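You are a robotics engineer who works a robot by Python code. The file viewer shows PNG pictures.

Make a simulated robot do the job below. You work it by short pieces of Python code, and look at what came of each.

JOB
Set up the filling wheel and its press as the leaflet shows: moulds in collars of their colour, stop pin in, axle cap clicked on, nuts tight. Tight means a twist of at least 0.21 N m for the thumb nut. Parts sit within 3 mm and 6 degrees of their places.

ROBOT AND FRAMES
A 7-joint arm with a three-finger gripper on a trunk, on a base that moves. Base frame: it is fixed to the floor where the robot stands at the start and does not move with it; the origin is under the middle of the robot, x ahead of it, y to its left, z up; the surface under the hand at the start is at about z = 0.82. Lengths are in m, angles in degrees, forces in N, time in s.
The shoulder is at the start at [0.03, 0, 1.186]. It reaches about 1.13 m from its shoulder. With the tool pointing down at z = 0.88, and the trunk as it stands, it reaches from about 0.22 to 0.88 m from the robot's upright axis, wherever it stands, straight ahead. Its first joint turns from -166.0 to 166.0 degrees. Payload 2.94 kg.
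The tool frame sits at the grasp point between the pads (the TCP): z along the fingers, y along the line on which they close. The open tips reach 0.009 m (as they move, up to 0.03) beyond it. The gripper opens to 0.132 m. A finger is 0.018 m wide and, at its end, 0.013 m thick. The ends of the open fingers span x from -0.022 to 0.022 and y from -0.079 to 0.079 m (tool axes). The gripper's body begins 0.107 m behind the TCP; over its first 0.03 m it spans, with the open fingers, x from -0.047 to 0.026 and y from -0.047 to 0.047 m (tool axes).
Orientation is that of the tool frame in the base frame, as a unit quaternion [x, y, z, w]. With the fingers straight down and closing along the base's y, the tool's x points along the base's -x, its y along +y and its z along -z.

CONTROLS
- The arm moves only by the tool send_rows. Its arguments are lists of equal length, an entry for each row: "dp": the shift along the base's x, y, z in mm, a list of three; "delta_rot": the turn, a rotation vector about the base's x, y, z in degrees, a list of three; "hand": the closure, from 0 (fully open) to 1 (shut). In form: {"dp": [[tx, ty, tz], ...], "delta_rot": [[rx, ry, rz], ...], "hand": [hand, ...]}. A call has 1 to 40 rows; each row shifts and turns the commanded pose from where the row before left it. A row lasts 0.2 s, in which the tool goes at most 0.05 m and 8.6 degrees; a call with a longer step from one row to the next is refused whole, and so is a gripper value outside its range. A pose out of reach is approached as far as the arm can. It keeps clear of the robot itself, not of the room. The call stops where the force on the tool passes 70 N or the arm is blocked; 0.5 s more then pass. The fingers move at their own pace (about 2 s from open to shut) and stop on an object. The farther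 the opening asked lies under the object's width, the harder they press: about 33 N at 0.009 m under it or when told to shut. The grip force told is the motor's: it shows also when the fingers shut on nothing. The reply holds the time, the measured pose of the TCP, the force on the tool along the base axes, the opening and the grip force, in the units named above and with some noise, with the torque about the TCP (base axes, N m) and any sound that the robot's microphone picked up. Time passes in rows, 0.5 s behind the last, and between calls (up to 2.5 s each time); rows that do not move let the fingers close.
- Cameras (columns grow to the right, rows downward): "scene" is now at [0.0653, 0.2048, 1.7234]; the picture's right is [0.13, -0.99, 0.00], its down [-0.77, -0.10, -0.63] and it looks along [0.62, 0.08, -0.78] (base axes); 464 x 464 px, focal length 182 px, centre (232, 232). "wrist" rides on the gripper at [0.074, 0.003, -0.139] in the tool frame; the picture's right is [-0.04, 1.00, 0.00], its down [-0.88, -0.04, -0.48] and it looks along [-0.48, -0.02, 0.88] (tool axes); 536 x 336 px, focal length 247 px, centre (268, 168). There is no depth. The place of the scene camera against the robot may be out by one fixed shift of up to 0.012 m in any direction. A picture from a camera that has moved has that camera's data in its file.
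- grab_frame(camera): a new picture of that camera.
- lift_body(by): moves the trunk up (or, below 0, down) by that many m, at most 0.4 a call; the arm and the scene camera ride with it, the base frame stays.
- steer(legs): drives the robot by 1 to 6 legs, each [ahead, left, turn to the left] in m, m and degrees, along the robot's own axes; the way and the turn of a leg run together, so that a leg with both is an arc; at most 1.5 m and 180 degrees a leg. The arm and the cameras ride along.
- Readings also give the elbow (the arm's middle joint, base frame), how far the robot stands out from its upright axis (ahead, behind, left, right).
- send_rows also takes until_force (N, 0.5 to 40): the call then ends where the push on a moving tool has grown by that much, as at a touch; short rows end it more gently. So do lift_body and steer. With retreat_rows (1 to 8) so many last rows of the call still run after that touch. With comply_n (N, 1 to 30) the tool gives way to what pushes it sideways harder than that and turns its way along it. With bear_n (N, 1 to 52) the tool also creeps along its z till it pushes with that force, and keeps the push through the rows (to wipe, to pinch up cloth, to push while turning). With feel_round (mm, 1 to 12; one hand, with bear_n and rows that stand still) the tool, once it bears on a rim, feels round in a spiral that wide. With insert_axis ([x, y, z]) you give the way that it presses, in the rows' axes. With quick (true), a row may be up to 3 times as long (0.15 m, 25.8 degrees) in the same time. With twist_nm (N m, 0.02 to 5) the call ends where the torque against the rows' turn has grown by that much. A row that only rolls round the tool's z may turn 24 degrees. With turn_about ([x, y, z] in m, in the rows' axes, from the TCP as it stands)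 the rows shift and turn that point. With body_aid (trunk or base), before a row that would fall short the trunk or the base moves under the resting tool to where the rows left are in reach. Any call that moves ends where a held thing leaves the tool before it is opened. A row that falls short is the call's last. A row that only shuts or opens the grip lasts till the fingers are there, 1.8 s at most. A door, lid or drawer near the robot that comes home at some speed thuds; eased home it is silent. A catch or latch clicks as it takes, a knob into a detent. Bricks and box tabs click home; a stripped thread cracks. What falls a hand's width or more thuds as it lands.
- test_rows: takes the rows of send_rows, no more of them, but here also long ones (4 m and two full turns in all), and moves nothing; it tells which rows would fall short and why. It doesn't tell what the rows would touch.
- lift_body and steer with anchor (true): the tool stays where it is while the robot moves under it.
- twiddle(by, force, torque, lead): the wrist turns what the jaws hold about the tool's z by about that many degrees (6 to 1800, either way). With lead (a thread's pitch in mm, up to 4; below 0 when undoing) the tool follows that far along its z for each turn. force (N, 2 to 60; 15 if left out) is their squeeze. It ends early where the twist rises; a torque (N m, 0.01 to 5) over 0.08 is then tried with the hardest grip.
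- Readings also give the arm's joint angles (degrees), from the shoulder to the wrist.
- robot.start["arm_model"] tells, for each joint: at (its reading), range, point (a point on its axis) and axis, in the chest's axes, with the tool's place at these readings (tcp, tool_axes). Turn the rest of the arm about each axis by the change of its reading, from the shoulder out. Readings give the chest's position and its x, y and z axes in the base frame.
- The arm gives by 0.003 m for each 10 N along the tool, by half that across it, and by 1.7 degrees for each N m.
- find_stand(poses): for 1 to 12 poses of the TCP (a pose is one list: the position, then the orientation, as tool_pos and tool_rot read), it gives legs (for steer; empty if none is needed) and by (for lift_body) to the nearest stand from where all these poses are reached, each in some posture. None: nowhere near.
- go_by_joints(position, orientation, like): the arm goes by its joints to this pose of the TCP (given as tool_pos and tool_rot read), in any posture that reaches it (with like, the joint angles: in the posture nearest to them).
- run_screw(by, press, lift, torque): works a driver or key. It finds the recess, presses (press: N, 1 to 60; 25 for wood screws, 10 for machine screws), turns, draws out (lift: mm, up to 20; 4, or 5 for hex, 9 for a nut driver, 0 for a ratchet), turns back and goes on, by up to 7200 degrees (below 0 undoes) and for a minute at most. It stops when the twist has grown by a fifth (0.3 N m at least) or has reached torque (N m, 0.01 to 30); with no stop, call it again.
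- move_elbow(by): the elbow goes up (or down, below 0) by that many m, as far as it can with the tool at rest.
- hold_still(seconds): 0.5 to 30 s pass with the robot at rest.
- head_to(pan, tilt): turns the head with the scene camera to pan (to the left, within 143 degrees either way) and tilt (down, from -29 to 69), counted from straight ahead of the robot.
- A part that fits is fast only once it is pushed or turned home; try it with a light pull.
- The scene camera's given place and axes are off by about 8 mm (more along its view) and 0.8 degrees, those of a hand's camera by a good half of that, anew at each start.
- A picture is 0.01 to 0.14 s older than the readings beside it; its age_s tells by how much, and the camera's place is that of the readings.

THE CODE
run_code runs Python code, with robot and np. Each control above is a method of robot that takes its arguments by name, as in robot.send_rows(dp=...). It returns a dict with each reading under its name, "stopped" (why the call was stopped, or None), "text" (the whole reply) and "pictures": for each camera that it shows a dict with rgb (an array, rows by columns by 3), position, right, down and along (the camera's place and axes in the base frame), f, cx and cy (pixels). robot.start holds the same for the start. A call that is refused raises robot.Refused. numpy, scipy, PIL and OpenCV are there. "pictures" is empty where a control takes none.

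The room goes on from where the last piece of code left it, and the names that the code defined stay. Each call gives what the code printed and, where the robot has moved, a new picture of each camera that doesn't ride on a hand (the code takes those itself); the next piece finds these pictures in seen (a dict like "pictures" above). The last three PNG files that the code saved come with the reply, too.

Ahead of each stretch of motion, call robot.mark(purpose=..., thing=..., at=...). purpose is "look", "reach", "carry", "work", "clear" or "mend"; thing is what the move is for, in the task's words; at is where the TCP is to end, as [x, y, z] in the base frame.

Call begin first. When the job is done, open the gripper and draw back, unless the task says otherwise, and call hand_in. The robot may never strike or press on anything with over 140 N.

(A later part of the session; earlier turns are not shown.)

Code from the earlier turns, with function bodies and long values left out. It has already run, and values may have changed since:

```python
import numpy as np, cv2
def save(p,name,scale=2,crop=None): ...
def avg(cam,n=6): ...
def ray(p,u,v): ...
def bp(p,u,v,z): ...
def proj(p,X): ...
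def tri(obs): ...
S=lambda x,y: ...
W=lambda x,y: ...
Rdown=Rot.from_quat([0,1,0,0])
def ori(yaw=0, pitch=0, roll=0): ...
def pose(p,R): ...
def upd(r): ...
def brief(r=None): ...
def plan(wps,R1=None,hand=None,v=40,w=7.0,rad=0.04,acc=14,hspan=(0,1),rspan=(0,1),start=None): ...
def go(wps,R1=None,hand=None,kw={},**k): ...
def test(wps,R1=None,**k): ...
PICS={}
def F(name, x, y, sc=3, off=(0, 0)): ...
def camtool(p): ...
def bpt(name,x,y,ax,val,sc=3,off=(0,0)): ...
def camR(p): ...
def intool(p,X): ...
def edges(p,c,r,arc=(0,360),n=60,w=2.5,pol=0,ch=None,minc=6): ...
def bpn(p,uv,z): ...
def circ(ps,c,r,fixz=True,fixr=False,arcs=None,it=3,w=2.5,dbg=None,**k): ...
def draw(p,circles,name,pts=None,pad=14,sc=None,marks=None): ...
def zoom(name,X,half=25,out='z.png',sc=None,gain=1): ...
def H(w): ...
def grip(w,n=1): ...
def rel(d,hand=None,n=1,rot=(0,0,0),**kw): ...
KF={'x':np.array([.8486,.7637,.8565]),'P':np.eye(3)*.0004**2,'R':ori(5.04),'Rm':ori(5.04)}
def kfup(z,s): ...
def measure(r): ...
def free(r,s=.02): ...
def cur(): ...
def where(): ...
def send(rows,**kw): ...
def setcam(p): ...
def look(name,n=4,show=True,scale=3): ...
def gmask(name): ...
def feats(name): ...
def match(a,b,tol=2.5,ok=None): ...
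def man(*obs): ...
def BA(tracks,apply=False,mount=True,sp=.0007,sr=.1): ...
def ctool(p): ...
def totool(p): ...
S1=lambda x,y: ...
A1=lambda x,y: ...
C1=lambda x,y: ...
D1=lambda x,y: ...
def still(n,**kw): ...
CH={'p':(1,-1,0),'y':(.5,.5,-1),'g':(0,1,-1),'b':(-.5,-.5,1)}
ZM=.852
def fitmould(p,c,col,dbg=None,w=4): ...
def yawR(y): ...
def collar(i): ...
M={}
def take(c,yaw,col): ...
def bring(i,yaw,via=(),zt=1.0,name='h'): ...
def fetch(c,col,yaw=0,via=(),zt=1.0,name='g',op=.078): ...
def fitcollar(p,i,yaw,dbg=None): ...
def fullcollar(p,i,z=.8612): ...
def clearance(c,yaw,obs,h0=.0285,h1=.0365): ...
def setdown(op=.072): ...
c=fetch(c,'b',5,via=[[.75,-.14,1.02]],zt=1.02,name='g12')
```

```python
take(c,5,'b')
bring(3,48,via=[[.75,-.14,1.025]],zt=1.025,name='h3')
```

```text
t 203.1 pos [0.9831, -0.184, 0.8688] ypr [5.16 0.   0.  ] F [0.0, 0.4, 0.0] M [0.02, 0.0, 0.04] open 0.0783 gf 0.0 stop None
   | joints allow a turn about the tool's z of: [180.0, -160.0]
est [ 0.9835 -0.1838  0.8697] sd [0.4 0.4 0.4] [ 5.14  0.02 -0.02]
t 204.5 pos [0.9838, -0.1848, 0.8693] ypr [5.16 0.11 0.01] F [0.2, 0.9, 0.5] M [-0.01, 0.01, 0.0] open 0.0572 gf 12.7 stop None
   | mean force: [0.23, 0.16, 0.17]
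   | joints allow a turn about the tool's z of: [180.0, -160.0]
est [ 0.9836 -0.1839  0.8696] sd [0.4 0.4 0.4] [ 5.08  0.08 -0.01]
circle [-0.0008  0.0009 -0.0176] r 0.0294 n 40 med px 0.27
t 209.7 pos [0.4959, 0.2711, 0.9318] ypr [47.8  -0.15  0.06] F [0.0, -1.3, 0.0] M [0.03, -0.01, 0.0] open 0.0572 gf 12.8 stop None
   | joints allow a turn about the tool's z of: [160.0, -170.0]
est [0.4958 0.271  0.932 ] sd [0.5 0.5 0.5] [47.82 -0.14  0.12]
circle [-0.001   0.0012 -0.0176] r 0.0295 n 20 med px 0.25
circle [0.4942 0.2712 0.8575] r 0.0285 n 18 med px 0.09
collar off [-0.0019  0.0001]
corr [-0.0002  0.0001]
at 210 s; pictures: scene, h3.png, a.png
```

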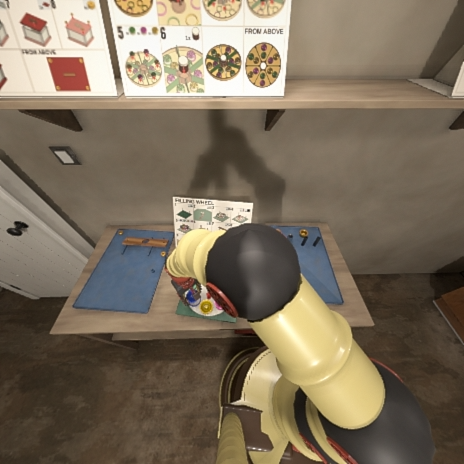

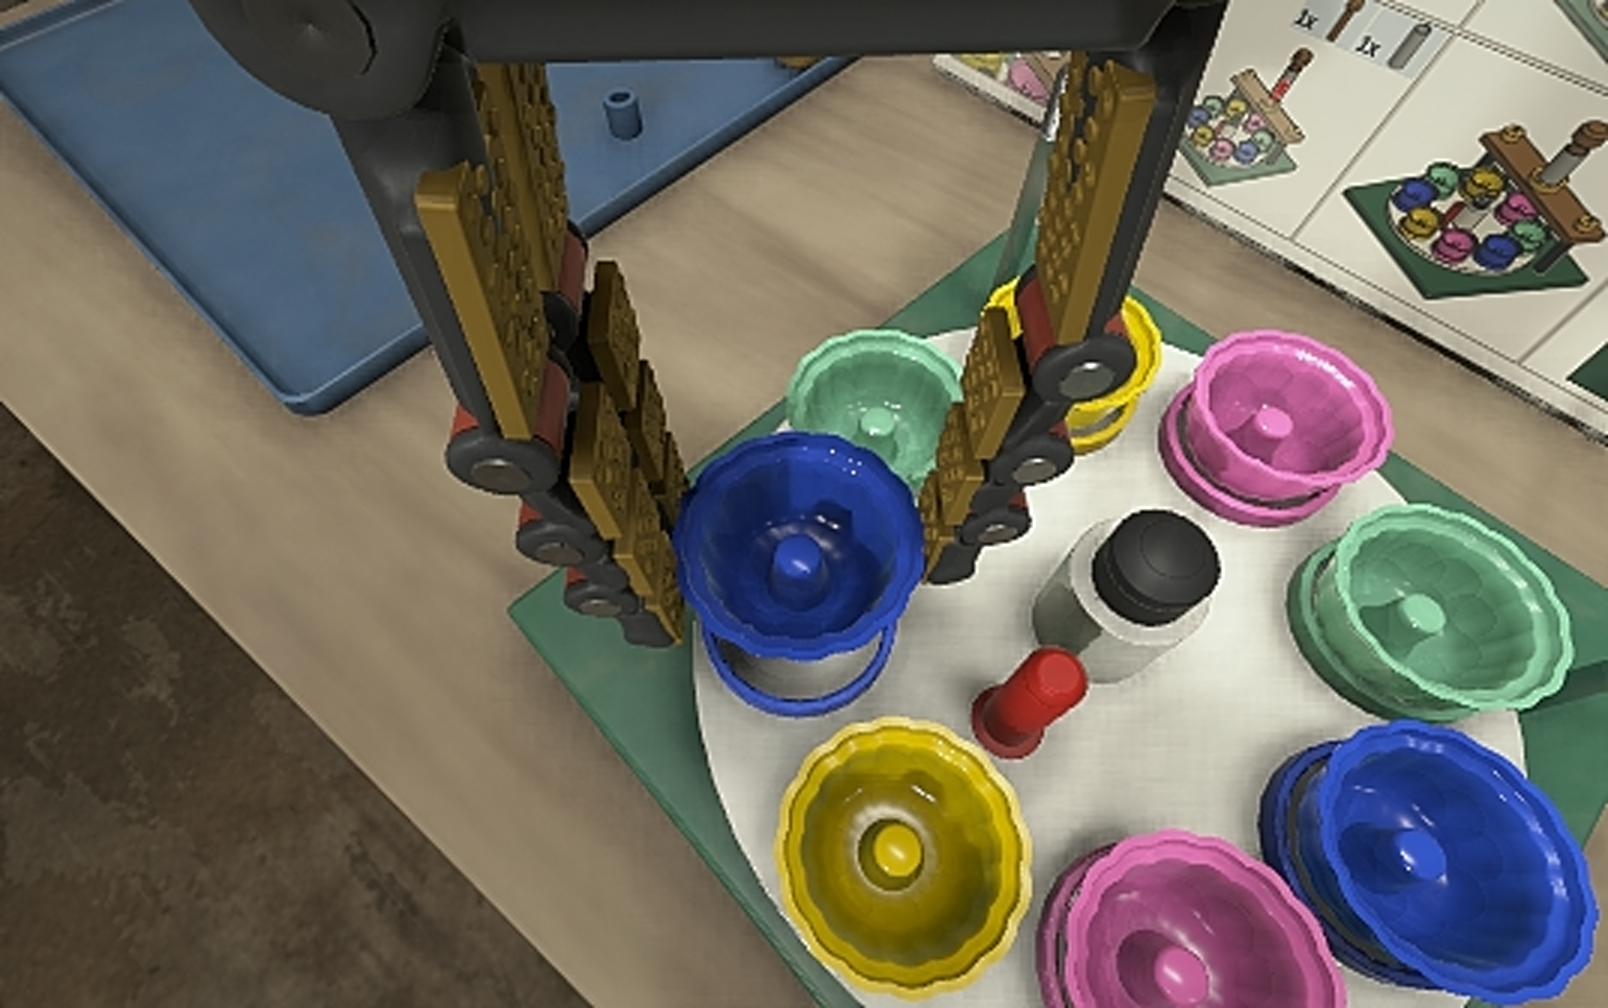

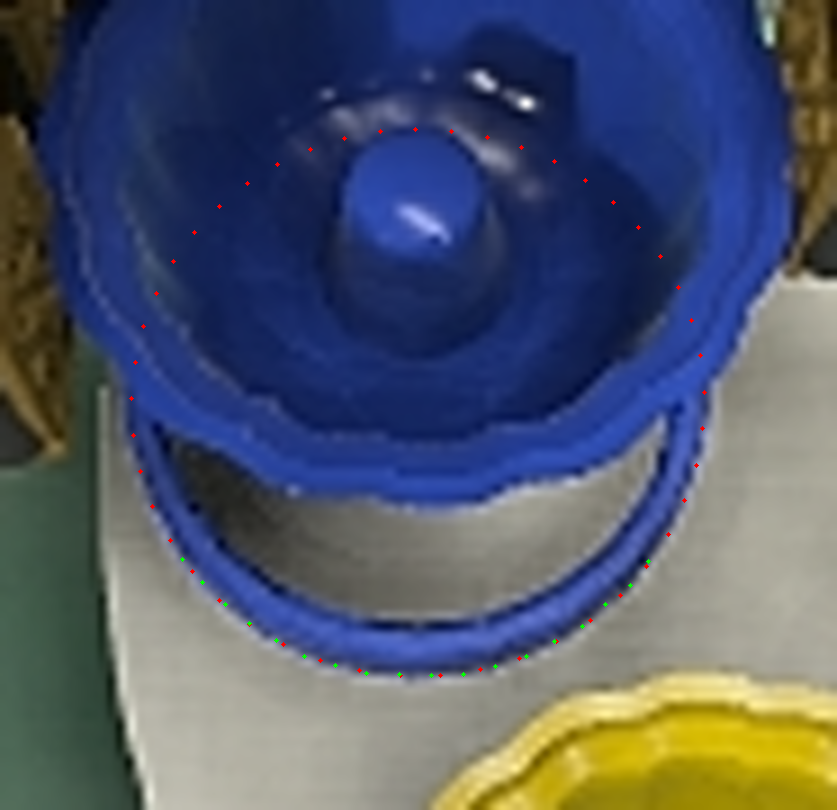

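```python
setdown(.070)
SL1,e=tri([F('g7',642,297),F('g10',763,173),F('g11',1236,150),F('g12',1330,998),F('f1',720,170)]);print('sl1',SL1,e)
SL2,e=tri([F('g7',890,276),F('g10',942,100),F('g11',1440,134),F('f1',856,159)]);print('sl2',SL2,e)
BAR,e=tri([F('g7',296,311),F('g11',957,157),F('g6',205,66),F('f1',540,173)]);print('barrel',BAR,e)
NOZ,e=tri([F('g7',703,238),F('g10',712,156),F('g12',1186,668)]);print('nozzle',NOZ,e)
for n in('g7','g10'): circ(PICS[n],SL1,.009,arcs=[(-90,90)],pol=1);circ(PICS[n],SL1,.0045,pol=1)
print('postR',*tri([F('h7',859,281),F('h0',780,131),F('h5',143,318),F('h6',876,188),F('e4',1187,271)]))
print('postL',*tri([F('h1',733,293),F('m1',621,661),F('h6',22,204),F('e4',412,285)]))
```

```text
t 211.5 pos [0.498, 0.2685, 0.9008] ypr [47.75 -0.15  0.06] F [0.0, 0.2, -0.2] M [0.03, -0.01, 0.03] open 0.0572 gf 12.3 stop None
   | joints allow a turn about the tool's z of: [160.0, -170.0]
est [0.4968 0.2703 0.8999] sd [0.4 0.4 0.4] [47.76 -0.19  0.1 ]
circle [0.4934 0.2708 0.8575] r 0.0285 n 18 med px 0.11
collar off [-0.0027 -0.0003]
collar - mould [-0.002   0.0003]
t 212.8 pos [0.4952, 0.2704, 0.9009] ypr [48.05 -0.05  0.1 ] F [0.2, 0.4, -0.1] M [0.0, 0.0, 0.01] open 0.0701 gf 0.1 stop None
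   | mean force: [0.18, -0.06, -0.11]
   | joints allow a turn about the tool's z of: [160.0, -170.0]
est [0.4951 0.2708 0.9005] sd [0.4 0.4 0.4] [48.02 -0.04  0.09]
b.png sc 6 off (196, 123)
sl1 [ 0.8973 -0.2791  0.8977] [array([ 0.2, -0. ]), array([-0.2, -0.4]), array([0.3, 0. ]), array([-1.5,  0.4]), array([ 0.2, -0.1])]
sl2 [ 0.9036 -0.3492  0.897 ] [array([-0.2,  0.4]), array([-0.2, -0.2]), array([0. , 0.1]), array([ 0.2, -0.1])]
barrel [ 0.8922 -0.189   0.9024] [array([-0.6,  0.7]), array([-0.8,  0.7]), array([-0.6, -0.6]), array([ 0.9, -0.4])]
nozzle [ 0.9689 -0.2884  0.8535] [array([ 0.7, -0.2]), array([-0.2, -0.5]), array([-1. ,  0.8])]
circle [ 0.8975 -0.2791  0.8977] r 0.0101 n 30 med px 0.12
circle [ 0.897  -0.279   0.8977] r 0.0047 n 60 med px 0.16
circle [ 0.8985 -0.279   0.8977] r 0.0102 n 29 med px 0.14
circle [ 0.8977 -0.2788  0.8977] r 0.0045 n 60 med px 0.13
postR [0.6446 0.0964 0.9393] [array([-0.2, -0.9]), array([ 0.2, -0.4]), array([ 1.3, -0.8]), array([0.3, 0.6]), array([-1.9, -0.2])]
postL [0.6481 0.3126 0.941 ] [array([-1.7,  0.4]), array([-1.1, -0.6]), array([ 1.2, -0.1]), array([-0.1, -0.3])]
at 213 s; pictures: scene, a.png, b.png
```

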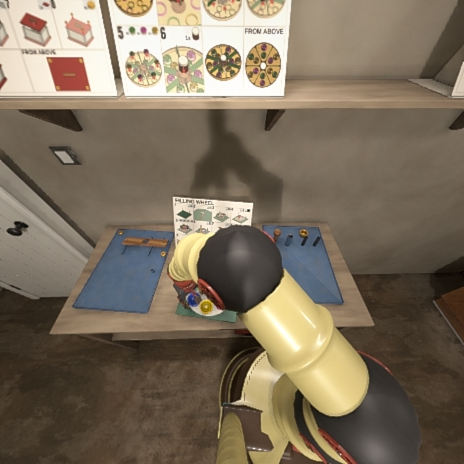

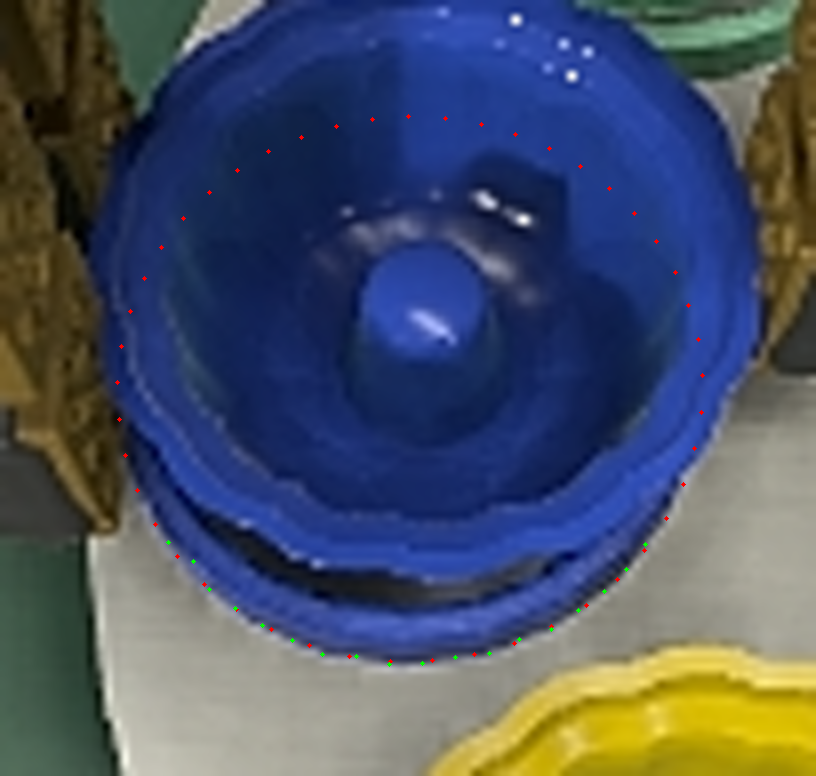

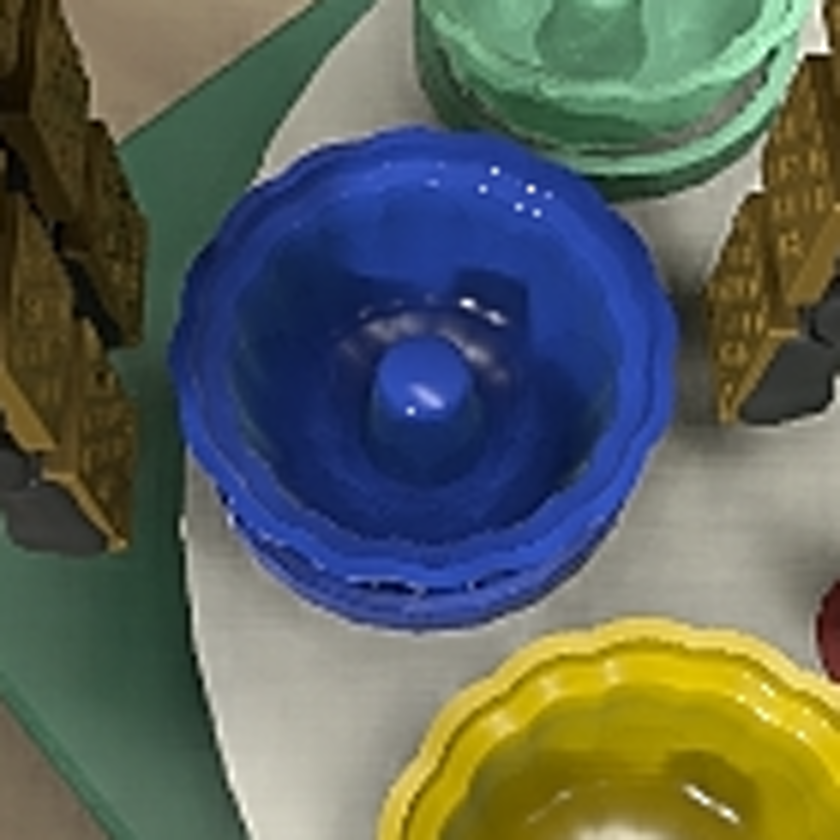

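```python
def travel(wp,yaw,hand=None,v=48,rspan=(.12,.88),hspan=(.3,1),**k):
    txt=robot.test_rows(**plan(wp,ori(yaw),v=v,rspan=rspan))['text'];assert 'every row is in reach' in txt,txt
    return go(wp,ori(yaw),v=v,rspan=rspan,hand=hand,hspan=hspan,**k)
robot.mark(purpose='reach',thing='sleeve',at=[SL2[0],SL2[1],.906])
x=KF['x']
r=travel([[x[0],x[1],1.0],[.72,-.15,1.01],[SL2[0],SL2[1],1.0],[SL2[0],SL2[1],.945]],0,hand=H(.04))
p=look('k1')
c,_=circ(p,SL2,.0046,pol=1);c2,_=circ(p,SL2,.0101,pol=1,arcs=[(-90,90)])
circ([PICS['g7'],PICS['g10'],p],SL2,.0046,pol=1,fixz=False)
```

```text
t 218.3 pos [0.9022, -0.3517, 0.9452] ypr [-0.   -0.23  0.23] F [-0.5, 0.4, 0.1] M [-0.01, 0.0, -0.01] open 0.04 gf 0.0 stop None
   | joints allow a turn about the tool's z of: [180.0, -150.0]
est [ 0.9029 -0.351   0.9451] sd [0.5 0.5 0.5] [ 0.06 -0.22  0.23]
circle [ 0.9027 -0.3485  0.897 ] r 0.0050 n 60 med px 0.19
circle [ 0.9034 -0.3482  0.897 ] r 0.0101 n 30 med px 0.09
circle [ 0.9024 -0.3486  0.8976] r 0.0049 n 180 med px 0.27
at 218 s; pictures: scene, k1.png
```

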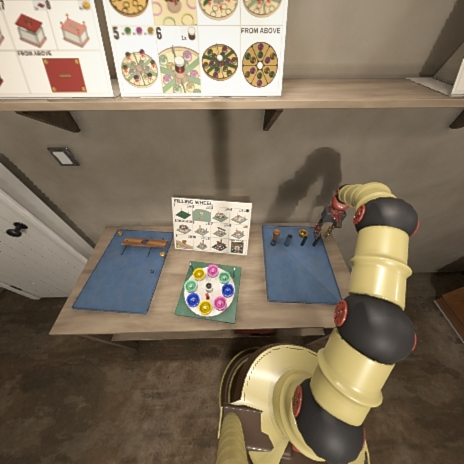

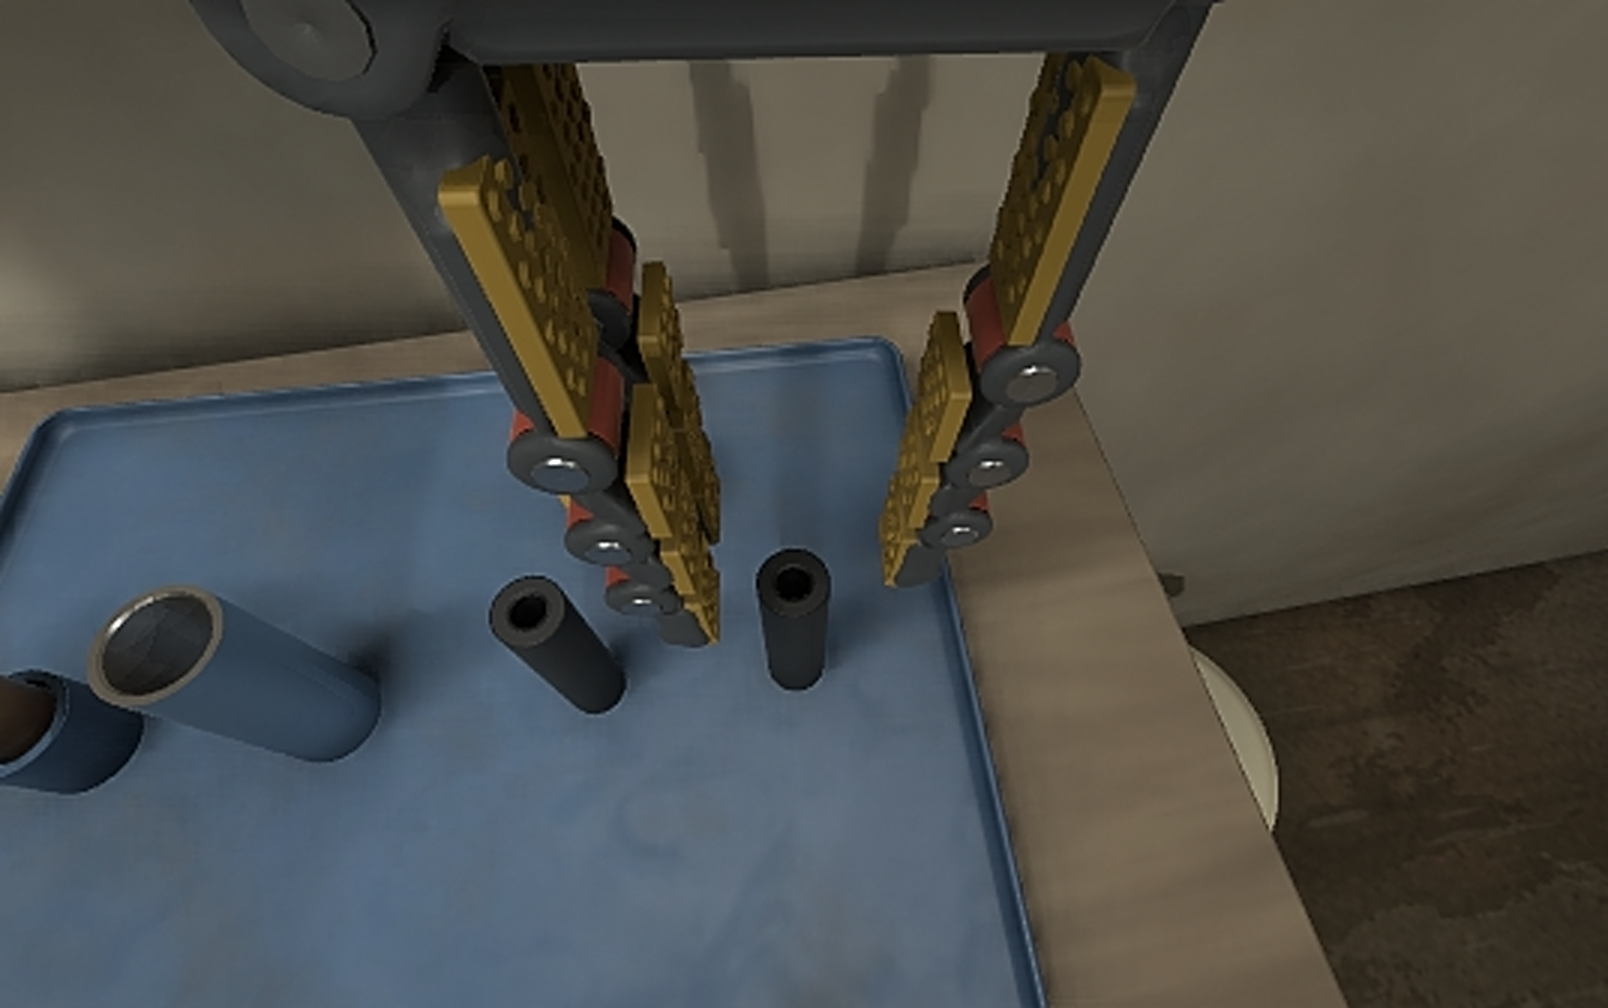

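```python
GO=np.array([-.0005,.0006,0])
def takesleeve(c):
    r=go([np.array([c[0],c[1],.906])-GO],v=22,hand=H(.034))
    p=look('t',show=False)
    a,_=circ(p,[c[0],c[1],.8975],.0048,pol=1);b,_=circ(p,a,.0101,pol=1,arcs=[(-80,80)],fixr=True)
    e=((a+b)/2-GO-KF['x'])[:2];print('e',e);assert np.linalg.norm(e)<.004
    r=send(dict(dp=[[e[0]*1000,e[1]*1000,0],[0,0,0],[0,0,0]],delta_rot=[[0,0,0]]*3,hand=[H(.03),1,1]))
    p=look('t2',show=False);q=totool(p);M['zt']=KF['x'][2]-.8975;M['zb']=KF['x'][2]-.8255
    M['top'],_=circ(q,[0,0,-M['zt']],.0048,pol=1);M['bot'],_=circ(q,[0,0,-M['zb']],.0101,arcs=[(105,255)],fixr=True,pol=1,dbg='a.png')
takesleeve((c+c2)/2)
```

```text
t 219.4 pos [0.9056, -0.3476, 0.9064] ypr [ 0.11 -0.11 -0.11] F [0.2, -0.4, -0.7] M [-0.02, 0.02, 0.0] open 0.0342 gf 0.1 stop None
   | joints allow a turn about the tool's z of: [180.0, -150.0]
est [ 0.9045 -0.3483  0.9063] sd [0.4 0.4 0.4] [ 0.08 -0.15 -0.16]
circle [ 0.9016 -0.3489  0.8975] r 0.0050 n 60 med px 0.22
circle [ 0.9021 -0.3488  0.8975] r 0.0101 n 26 med px 0.12
e [-0.0021 -0.0012]
t 220.7 pos [0.9019, -0.3491, 0.9043] ypr [ 0.11 -0.11 -0.11] F [0.7, -0.8, -0.6] M [-0.01, -0.01, -0.04] open 0.0189 gf 32.6 stop None
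   | mean force: [0.73, -0.25, 0.09]
   | joints allow a turn about the tool's z of: [180.0, -150.0]
est [ 0.9021 -0.3491  0.9058] sd [0.4 0.4 0.4] [ 0.12 -0.13 -0.16]
circle [-0.      0.0011 -0.0083] r 0.0050 n 59 med px 0.28
circle [-0.0002  0.0004 -0.0803] r 0.0101 n 25 med px 0.17
at 221 s; pictures: scene, a.png
```

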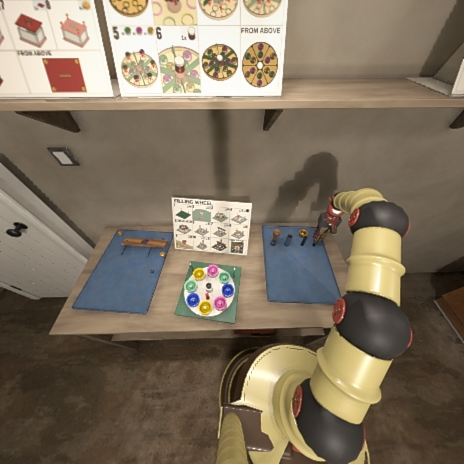

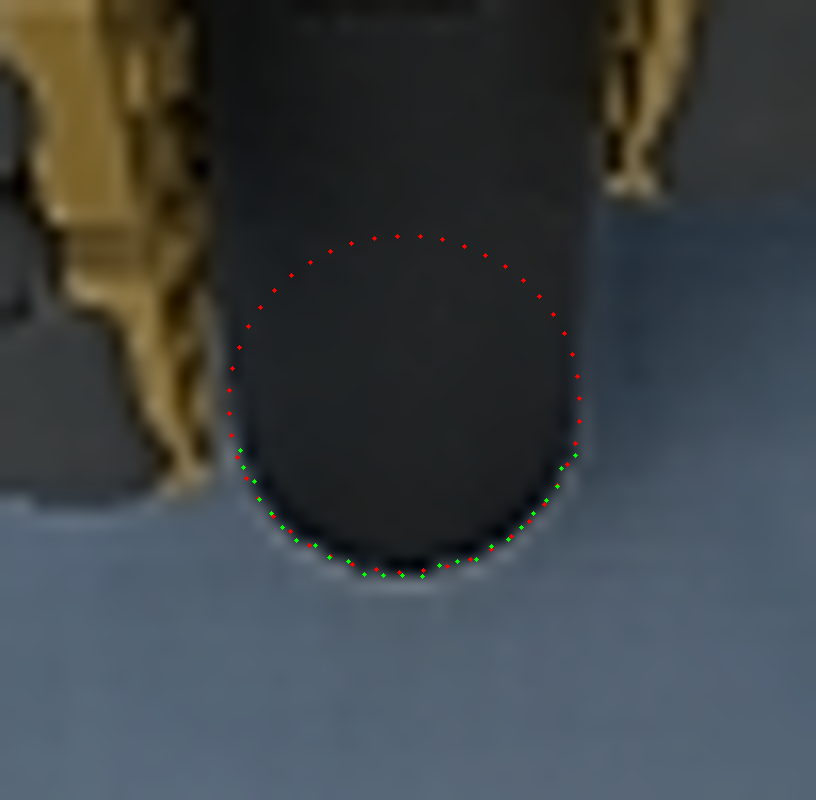

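```python
PL=np.array([.6483,.3130]);PR=np.array([.6450,.0966])
robot.mark(purpose='carry',thing='sleeve',at=[PL[0],PL[1],.914])
x=KF['x'];t=PL+yawR(45).apply([.012,0,0])[:2]
r=travel([[x[0],x[1],1.06],[.68,-.05,1.065],[*t,1.065],[*t,1.036]],45)
p=look('k2');zoom('k2',(800,640),35,'a.png',gain=1.3)
```

```text
t 226.5 pos [0.6582, 0.3205, 1.0379] ypr [44.92  0.09 -0.21] F [-0.3, 0.8, 0.9] M [0.03, -0.01, 0.01] open 0.0189 gf 32.6 stop None
   | joints allow a turn about the tool's z of: [170.0, -170.0]
est [0.6577 0.321  1.0374] sd [0.5 0.5 0.5] [44.96  0.11 -0.22]
a.png sc 12 off (231, 178)
at 227 s; pictures: scene, k2.png, a.png
```

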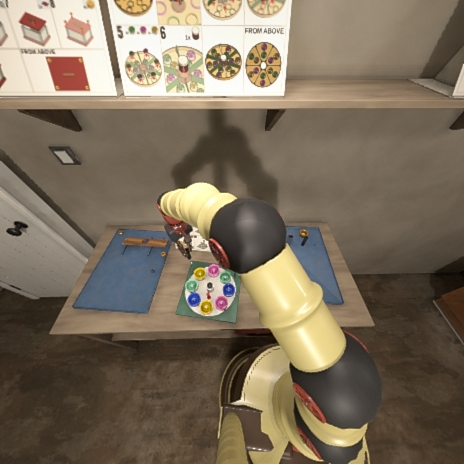

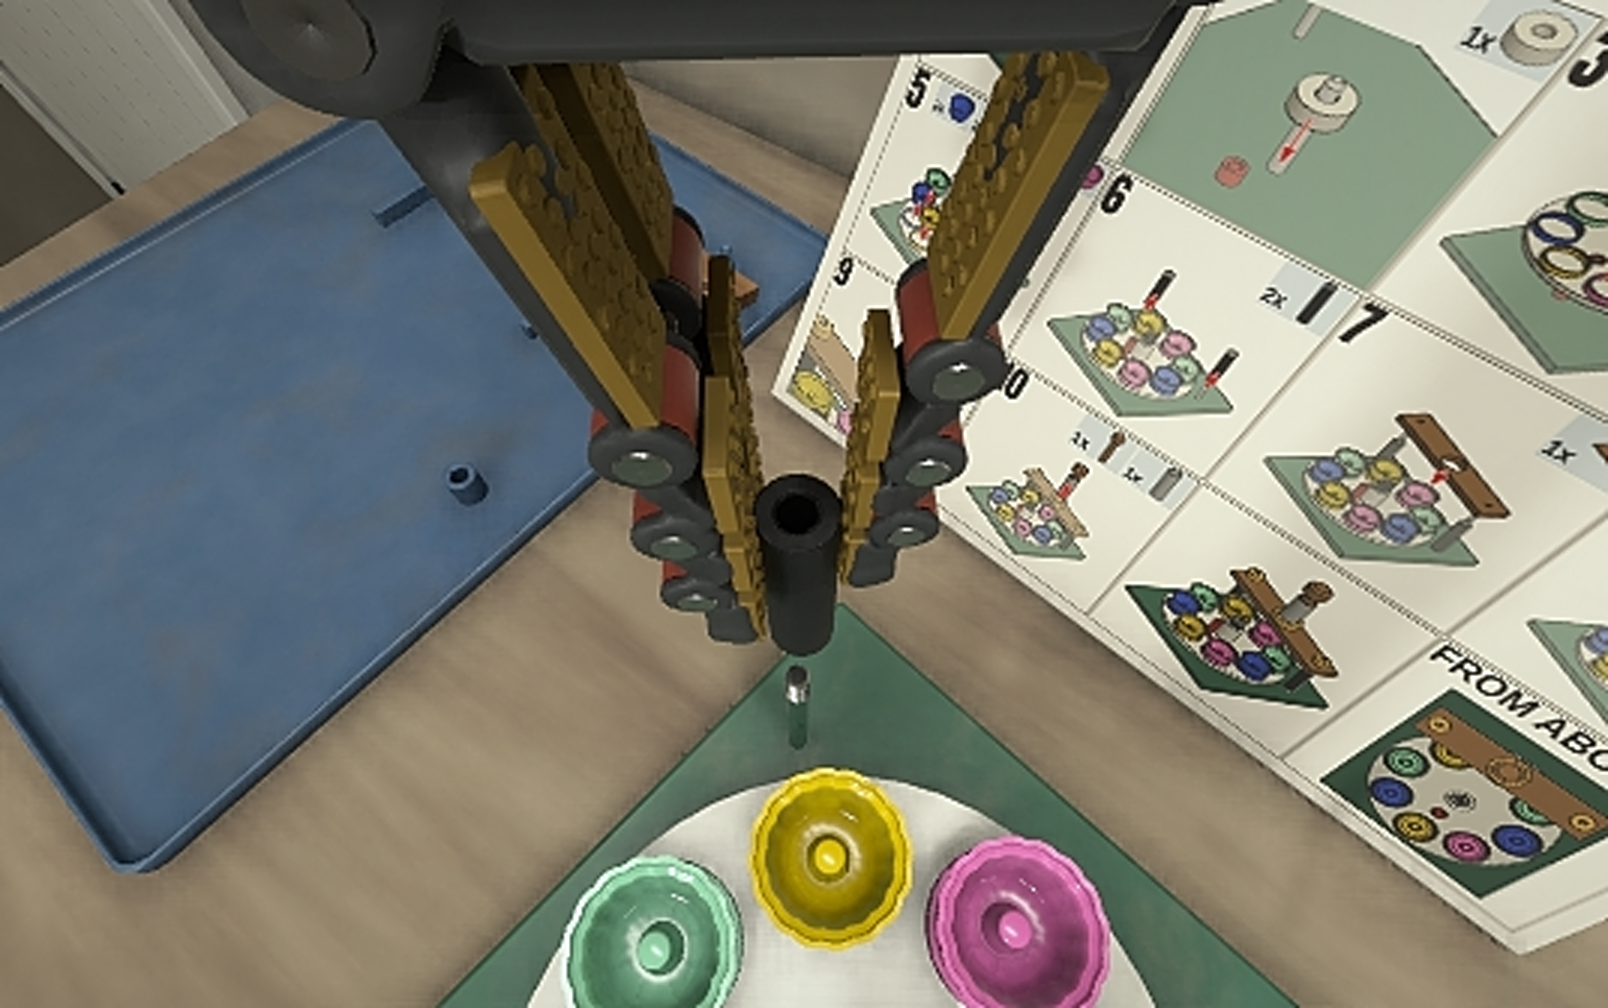

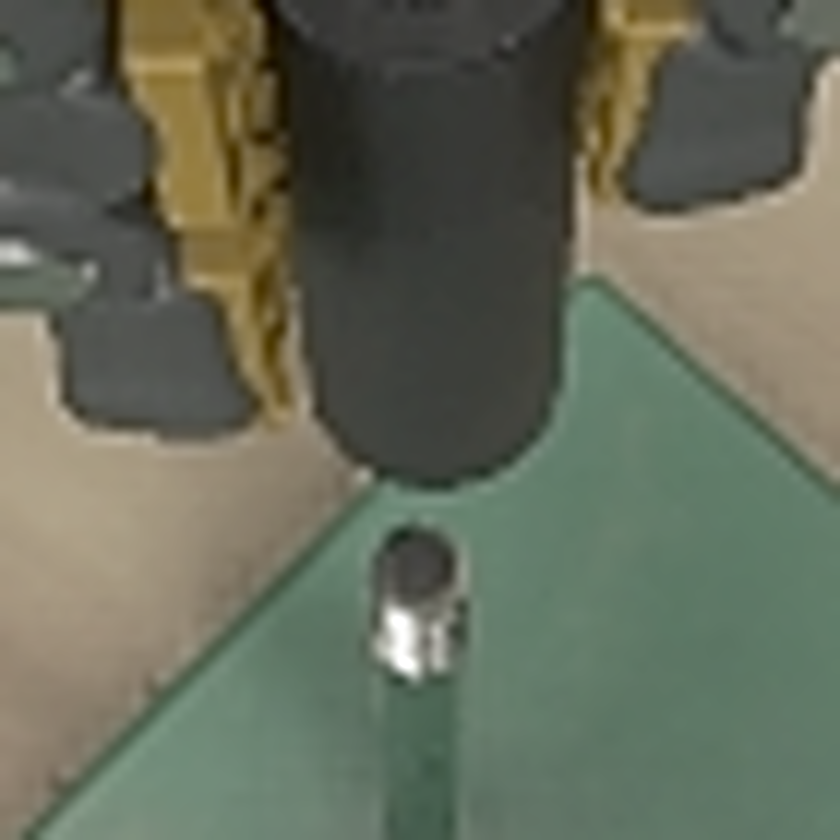

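```python
p=PICS['k2'];q=totool(p)
b,_=circ(q,M['bot'],.0101,arcs=[(105,255)],fixr=True,pol=1)
pt=bp(*F('k2',416,563,12,(231,178)),.9415);print(pt,pt[:2]-PL)
def holdpos(p,b): return p['t']+(p['R']*Rdown.inv()).apply(b)
e=pt[:2]-holdpos(p,b)[:2];print(e)
t=KF['x'][:2]+e
r=go([[*t,1.033],[*t,1.028]],v=12,rad=.003)
r=go([[*t,.912]],v=8,kw=dict(until_force=6))
p=look('k3',show=False);zoom('k3',(800,620),45,'a.png',gain=1.3)
```

```text
circle [-0.0002  0.0005 -0.0803] r 0.0101 n 25 med px 0.11
[0.648  0.3142 0.9415] [-0.0003  0.0012]
[-0.0093 -0.0066]
t 227.8 pos [0.649, 0.3144, 1.0263] ypr [44.92  0.09 -0.21] F [0.1, 0.4, -0.5] M [0.0, -0.01, -0.01] open 0.0189 gf 32.7 stop None
   | joints allow a turn about the tool's z of: [170.0, -170.0]
est [0.6486 0.3146 1.0274] sd [0.4 0.4 0.4] [44.88  0.08 -0.2 ]
t 233.1 pos [0.6491, 0.3137, 0.9159] ypr [44.92  0.09 -0.21] F [2.7, -1.4, 0.9] M [-0.01, 0.0, -0.01] open 0.0189 gf 32.7 stop stopped in row 15: the force on the tool changed by as much as was asked; the commanded pose now lies on the row's line, as far along as the tool got
   | joints allow a turn about the tool's z of: [170.0, -170.0]
   | stopped in row 15: the force on the tool changed by as much as was asked; the commanded pose now lies on the row's line, as far along as the tool got
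est [0.6488 0.3139 0.9162] sd [0.5 0.5 0.6] [44.9   0.05 -0.23]
a.png sc 10 off (221, 161)
at 233 s; pictures: scene, a.png
```

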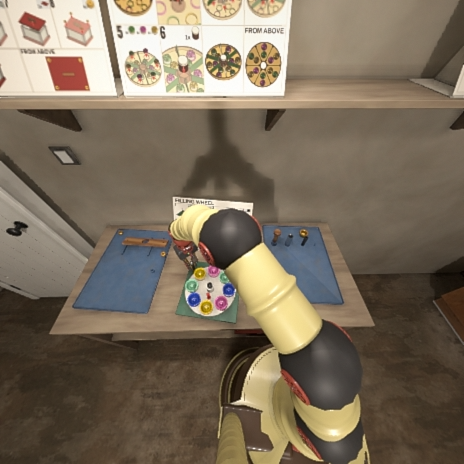

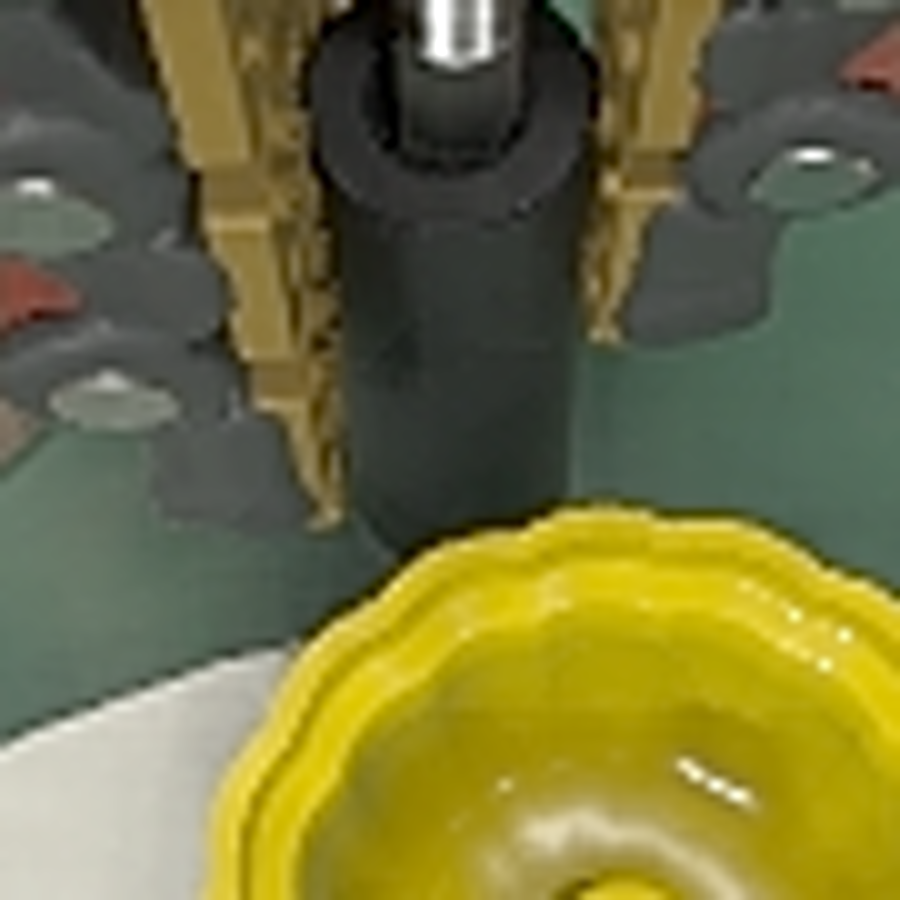

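```python
robot.mark(purpose='clear',thing='sleeve',at=[PL[0],PL[1],1.01])
r=grip(.038)
robot.mark(purpose='reach',thing='sleeve',at=[SL1[0],SL1[1],.906])
x=KF['x']
r=travel([[x[0],x[1],1.02],[.70,-.12,1.02],[SL1[0],SL1[1],1.0],[SL1[0],SL1[1],.945]],0,rspan=(.15,.88))
p=look('k4')
c,_=circ(p,SL1,.0046,pol=1);c2,_=circ(p,SL1,.0101,pol=1,arcs=[(-90,90)])
```

```text
t 234.1 pos [0.6475, 0.3139, 0.9151] ypr [44.92  0.19 -0.17] F [-0.3, 0.0, 0.1] M [0.0, 0.0, 0.05] open 0.0374 gf 0.1 stop None
   | mean force: [1.34, -0.73, 0.37]
   | joints allow a turn about the tool's z of: [170.0, -170.0]
est [0.6483 0.314  0.9158] sd [0.4 0.4 0.5] [44.88  0.17 -0.23]
t 239.5 pos [0.8983, -0.2778, 0.9441] ypr [0.11 0.   0.  ] F [-0.4, 0.0, -0.8] M [0.02, 0.0, 0.04] open 0.0374 gf 0.0 stop None
   | joints allow a turn about the tool's z of: [180.0, -160.0]
est [ 0.8979 -0.2781  0.9448] sd [0.5 0.5 0.5] [0.19 0.05 0.01]
circle [ 0.8975 -0.279   0.8977] r 0.0049 n 60 med px 0.22
circle [ 0.8982 -0.2788  0.8977] r 0.0100 n 30 med px 0.13
at 239 s; pictures: scene, k4.png
```

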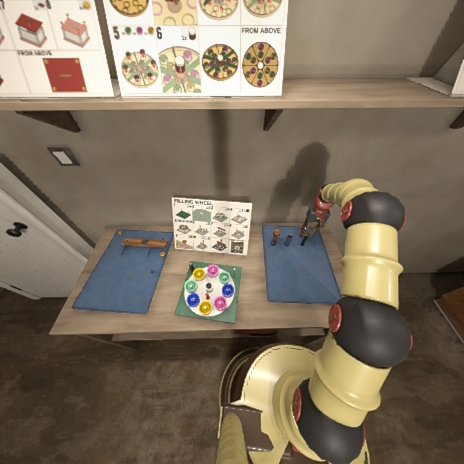

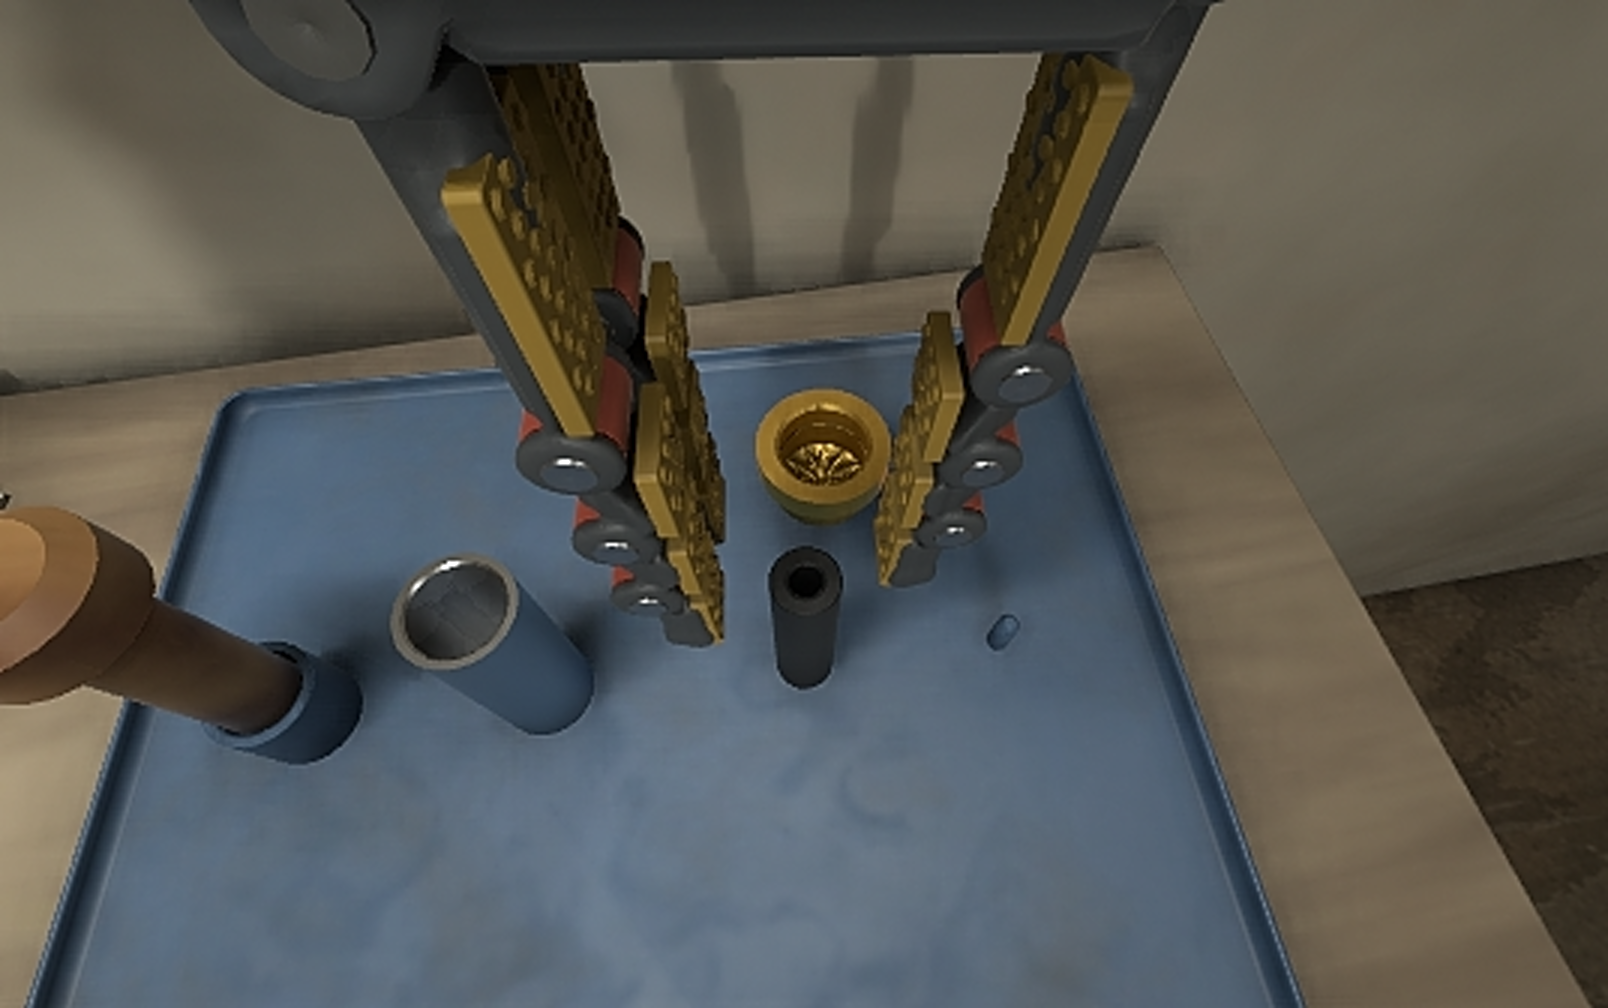

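```python
takesleeve((c+c2)/2)
robot.mark(purpose='carry',thing='sleeve',at=[PR[0],PR[1],.914])
x=KF['x'];t=PR+yawR(-45).apply([.012,0,0])[:2]
r=travel([[x[0],x[1],1.06],[.70,-.08,1.065],[*t,1.065],[*t,1.036]],-45,rspan=(.2,.88))
p=look('k5');zoom('k5',(800,640),35,'a.png',gain=1.3)
```

```text
t 240.8 pos [0.8978, -0.2788, 0.9059] ypr [0.34 0.23 0.  ] F [-0.1, 0.6, 0.0] M [0.02, -0.02, -0.01] open 0.0342 gf 0.0 stop None
   | joints allow a turn about the tool's z of: [180.0, -160.0]
est [ 0.8978 -0.2795  0.9059] sd [0.4 0.4 0.4] [ 0.31  0.25 -0.  ]
circle [ 0.8981 -0.2788  0.8975] r 0.0051 n 57 med px 0.23
circle [ 0.899  -0.2787  0.8975] r 0.0101 n 26 med px 0.13
e [0.0012 0.0001]
t 242.1 pos [0.8994, -0.2793, 0.905] ypr [ 0.23 -0.34  0.11] F [0.2, 0.1, 0.4] M [0.01, -0.03, 0.01] open 0.0192 gf 32.9 stop None
   | mean force: [0.09, 0.05, 0.53]
   | joints allow a turn about the tool's z of: [180.0, -160.0]
est [ 0.8991 -0.2793  0.9056] sd [0.4 0.4 0.4] [ 0.27 -0.3   0.09]
circle [-0.0014  0.0007 -0.0081] r 0.0050 n 54 med px 0.27
circle [-0.0016  0.0004 -0.0801] r 0.0101 n 25 med px 0.11
t 246.8 pos [0.6529, 0.0879, 1.0355] ypr [-44.92  -0.19  -0.17] F [0.0, 0.6, 0.3] M [-0.02, 0.03, 0.01] open 0.0192 gf 32.8 stop None
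   | joints allow a turn about the tool's z of: [100.0, -240.0]
est [0.6527 0.0881 1.0355] sd [0.5 0.5 0.5] [-44.82  -0.23  -0.18]
a.png sc 12 off (231, 178)
at 247 s; pictures: scene, k5.png, a.png
```

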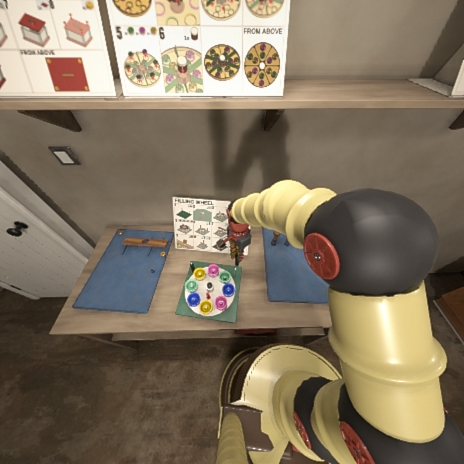

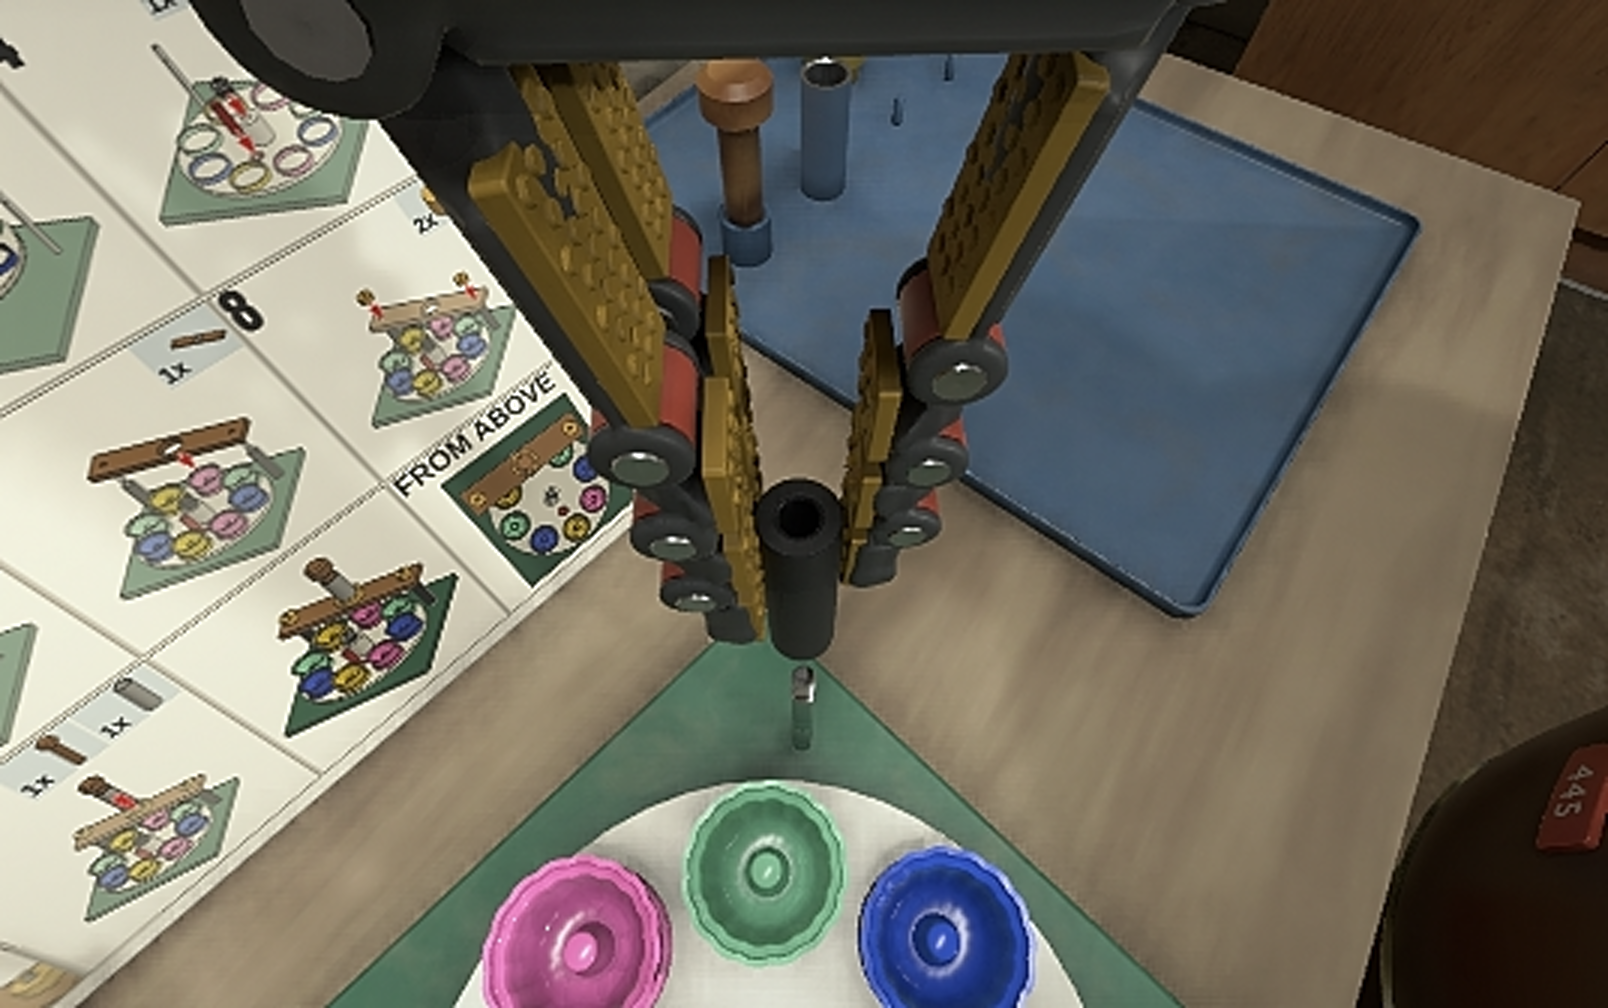

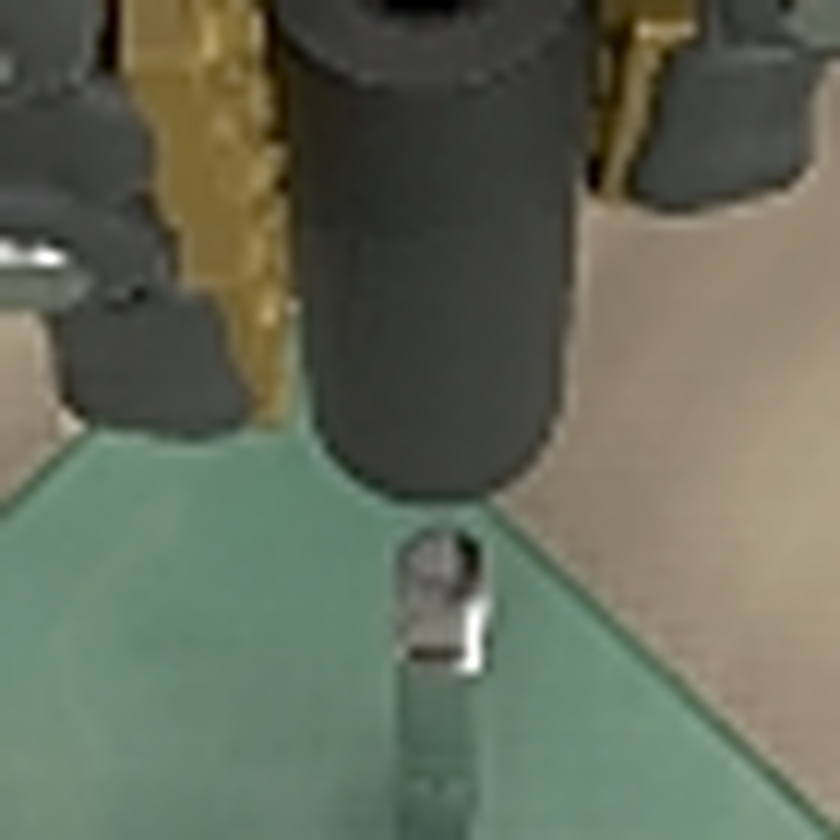

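```python
p=PICS['k5'];q=totool(p)
b,_=circ(q,M['bot'],.0101,arcs=[(105,255)],fixr=True,pol=1)
pt=bp(*F('k5',441,567,12,(231,178)),.9415);print(pt,pt[:2]-PR)
e=pt[:2]-holdpos(p,b)[:2];print(e)
t=KF['x'][:2]+e
r=go([[*t,1.032],[*t,1.028]],v=12,rad=.003)
r=go([[*t,.912]],v=8,kw=dict(until_force=6))
p=look('k6',show=False);zoom('k6',(800,560),60,'a.png',gain=1.3)
```

```text
circle [-0.0016  0.0005 -0.0801] r 0.0101 n 25 med px 0.10
[0.6442 0.0968 0.9415] [-0.0008  0.0002]
[-0.0077  0.0076]
t 247.8 pos [0.6456, 0.0946, 1.0266] ypr [-44.92  -0.19  -0.17] F [-0.8, -0.8, -1.2] M [0.02, -0.02, 0.0] open 0.0192 gf 33.5 stop None
   | joints allow a turn about the tool's z of: [100.0, -240.0]
est [0.6452 0.0954 1.0278] sd [0.4 0.4 0.4] [-44.91  -0.24  -0.2 ]
t 253.2 pos [0.6451, 0.0949, 0.915] ypr [-44.92  -0.15  -0.06] F [0.2, 0.8, 0.1] M [0.08, -0.01, 0.01] open 0.0192 gf 33.0 stop stopped in row 15: the force on the tool changed by as much as was asked; the commanded pose now lies on the row's line, as far along as the tool got
   | joints allow a turn about the tool's z of: [100.0, -240.0]
   | stopped in row 15: the force on the tool changed by as much as was asked; the commanded pose now lies on the row's line, as far along as the tool got
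est [0.6451 0.0956 0.915 ] sd [0.5 0.5 0.6] [-44.84  -0.13  -0.05]
a.png sc 7 off (206, 126)
at 253 s; pictures: scene, a.png
```

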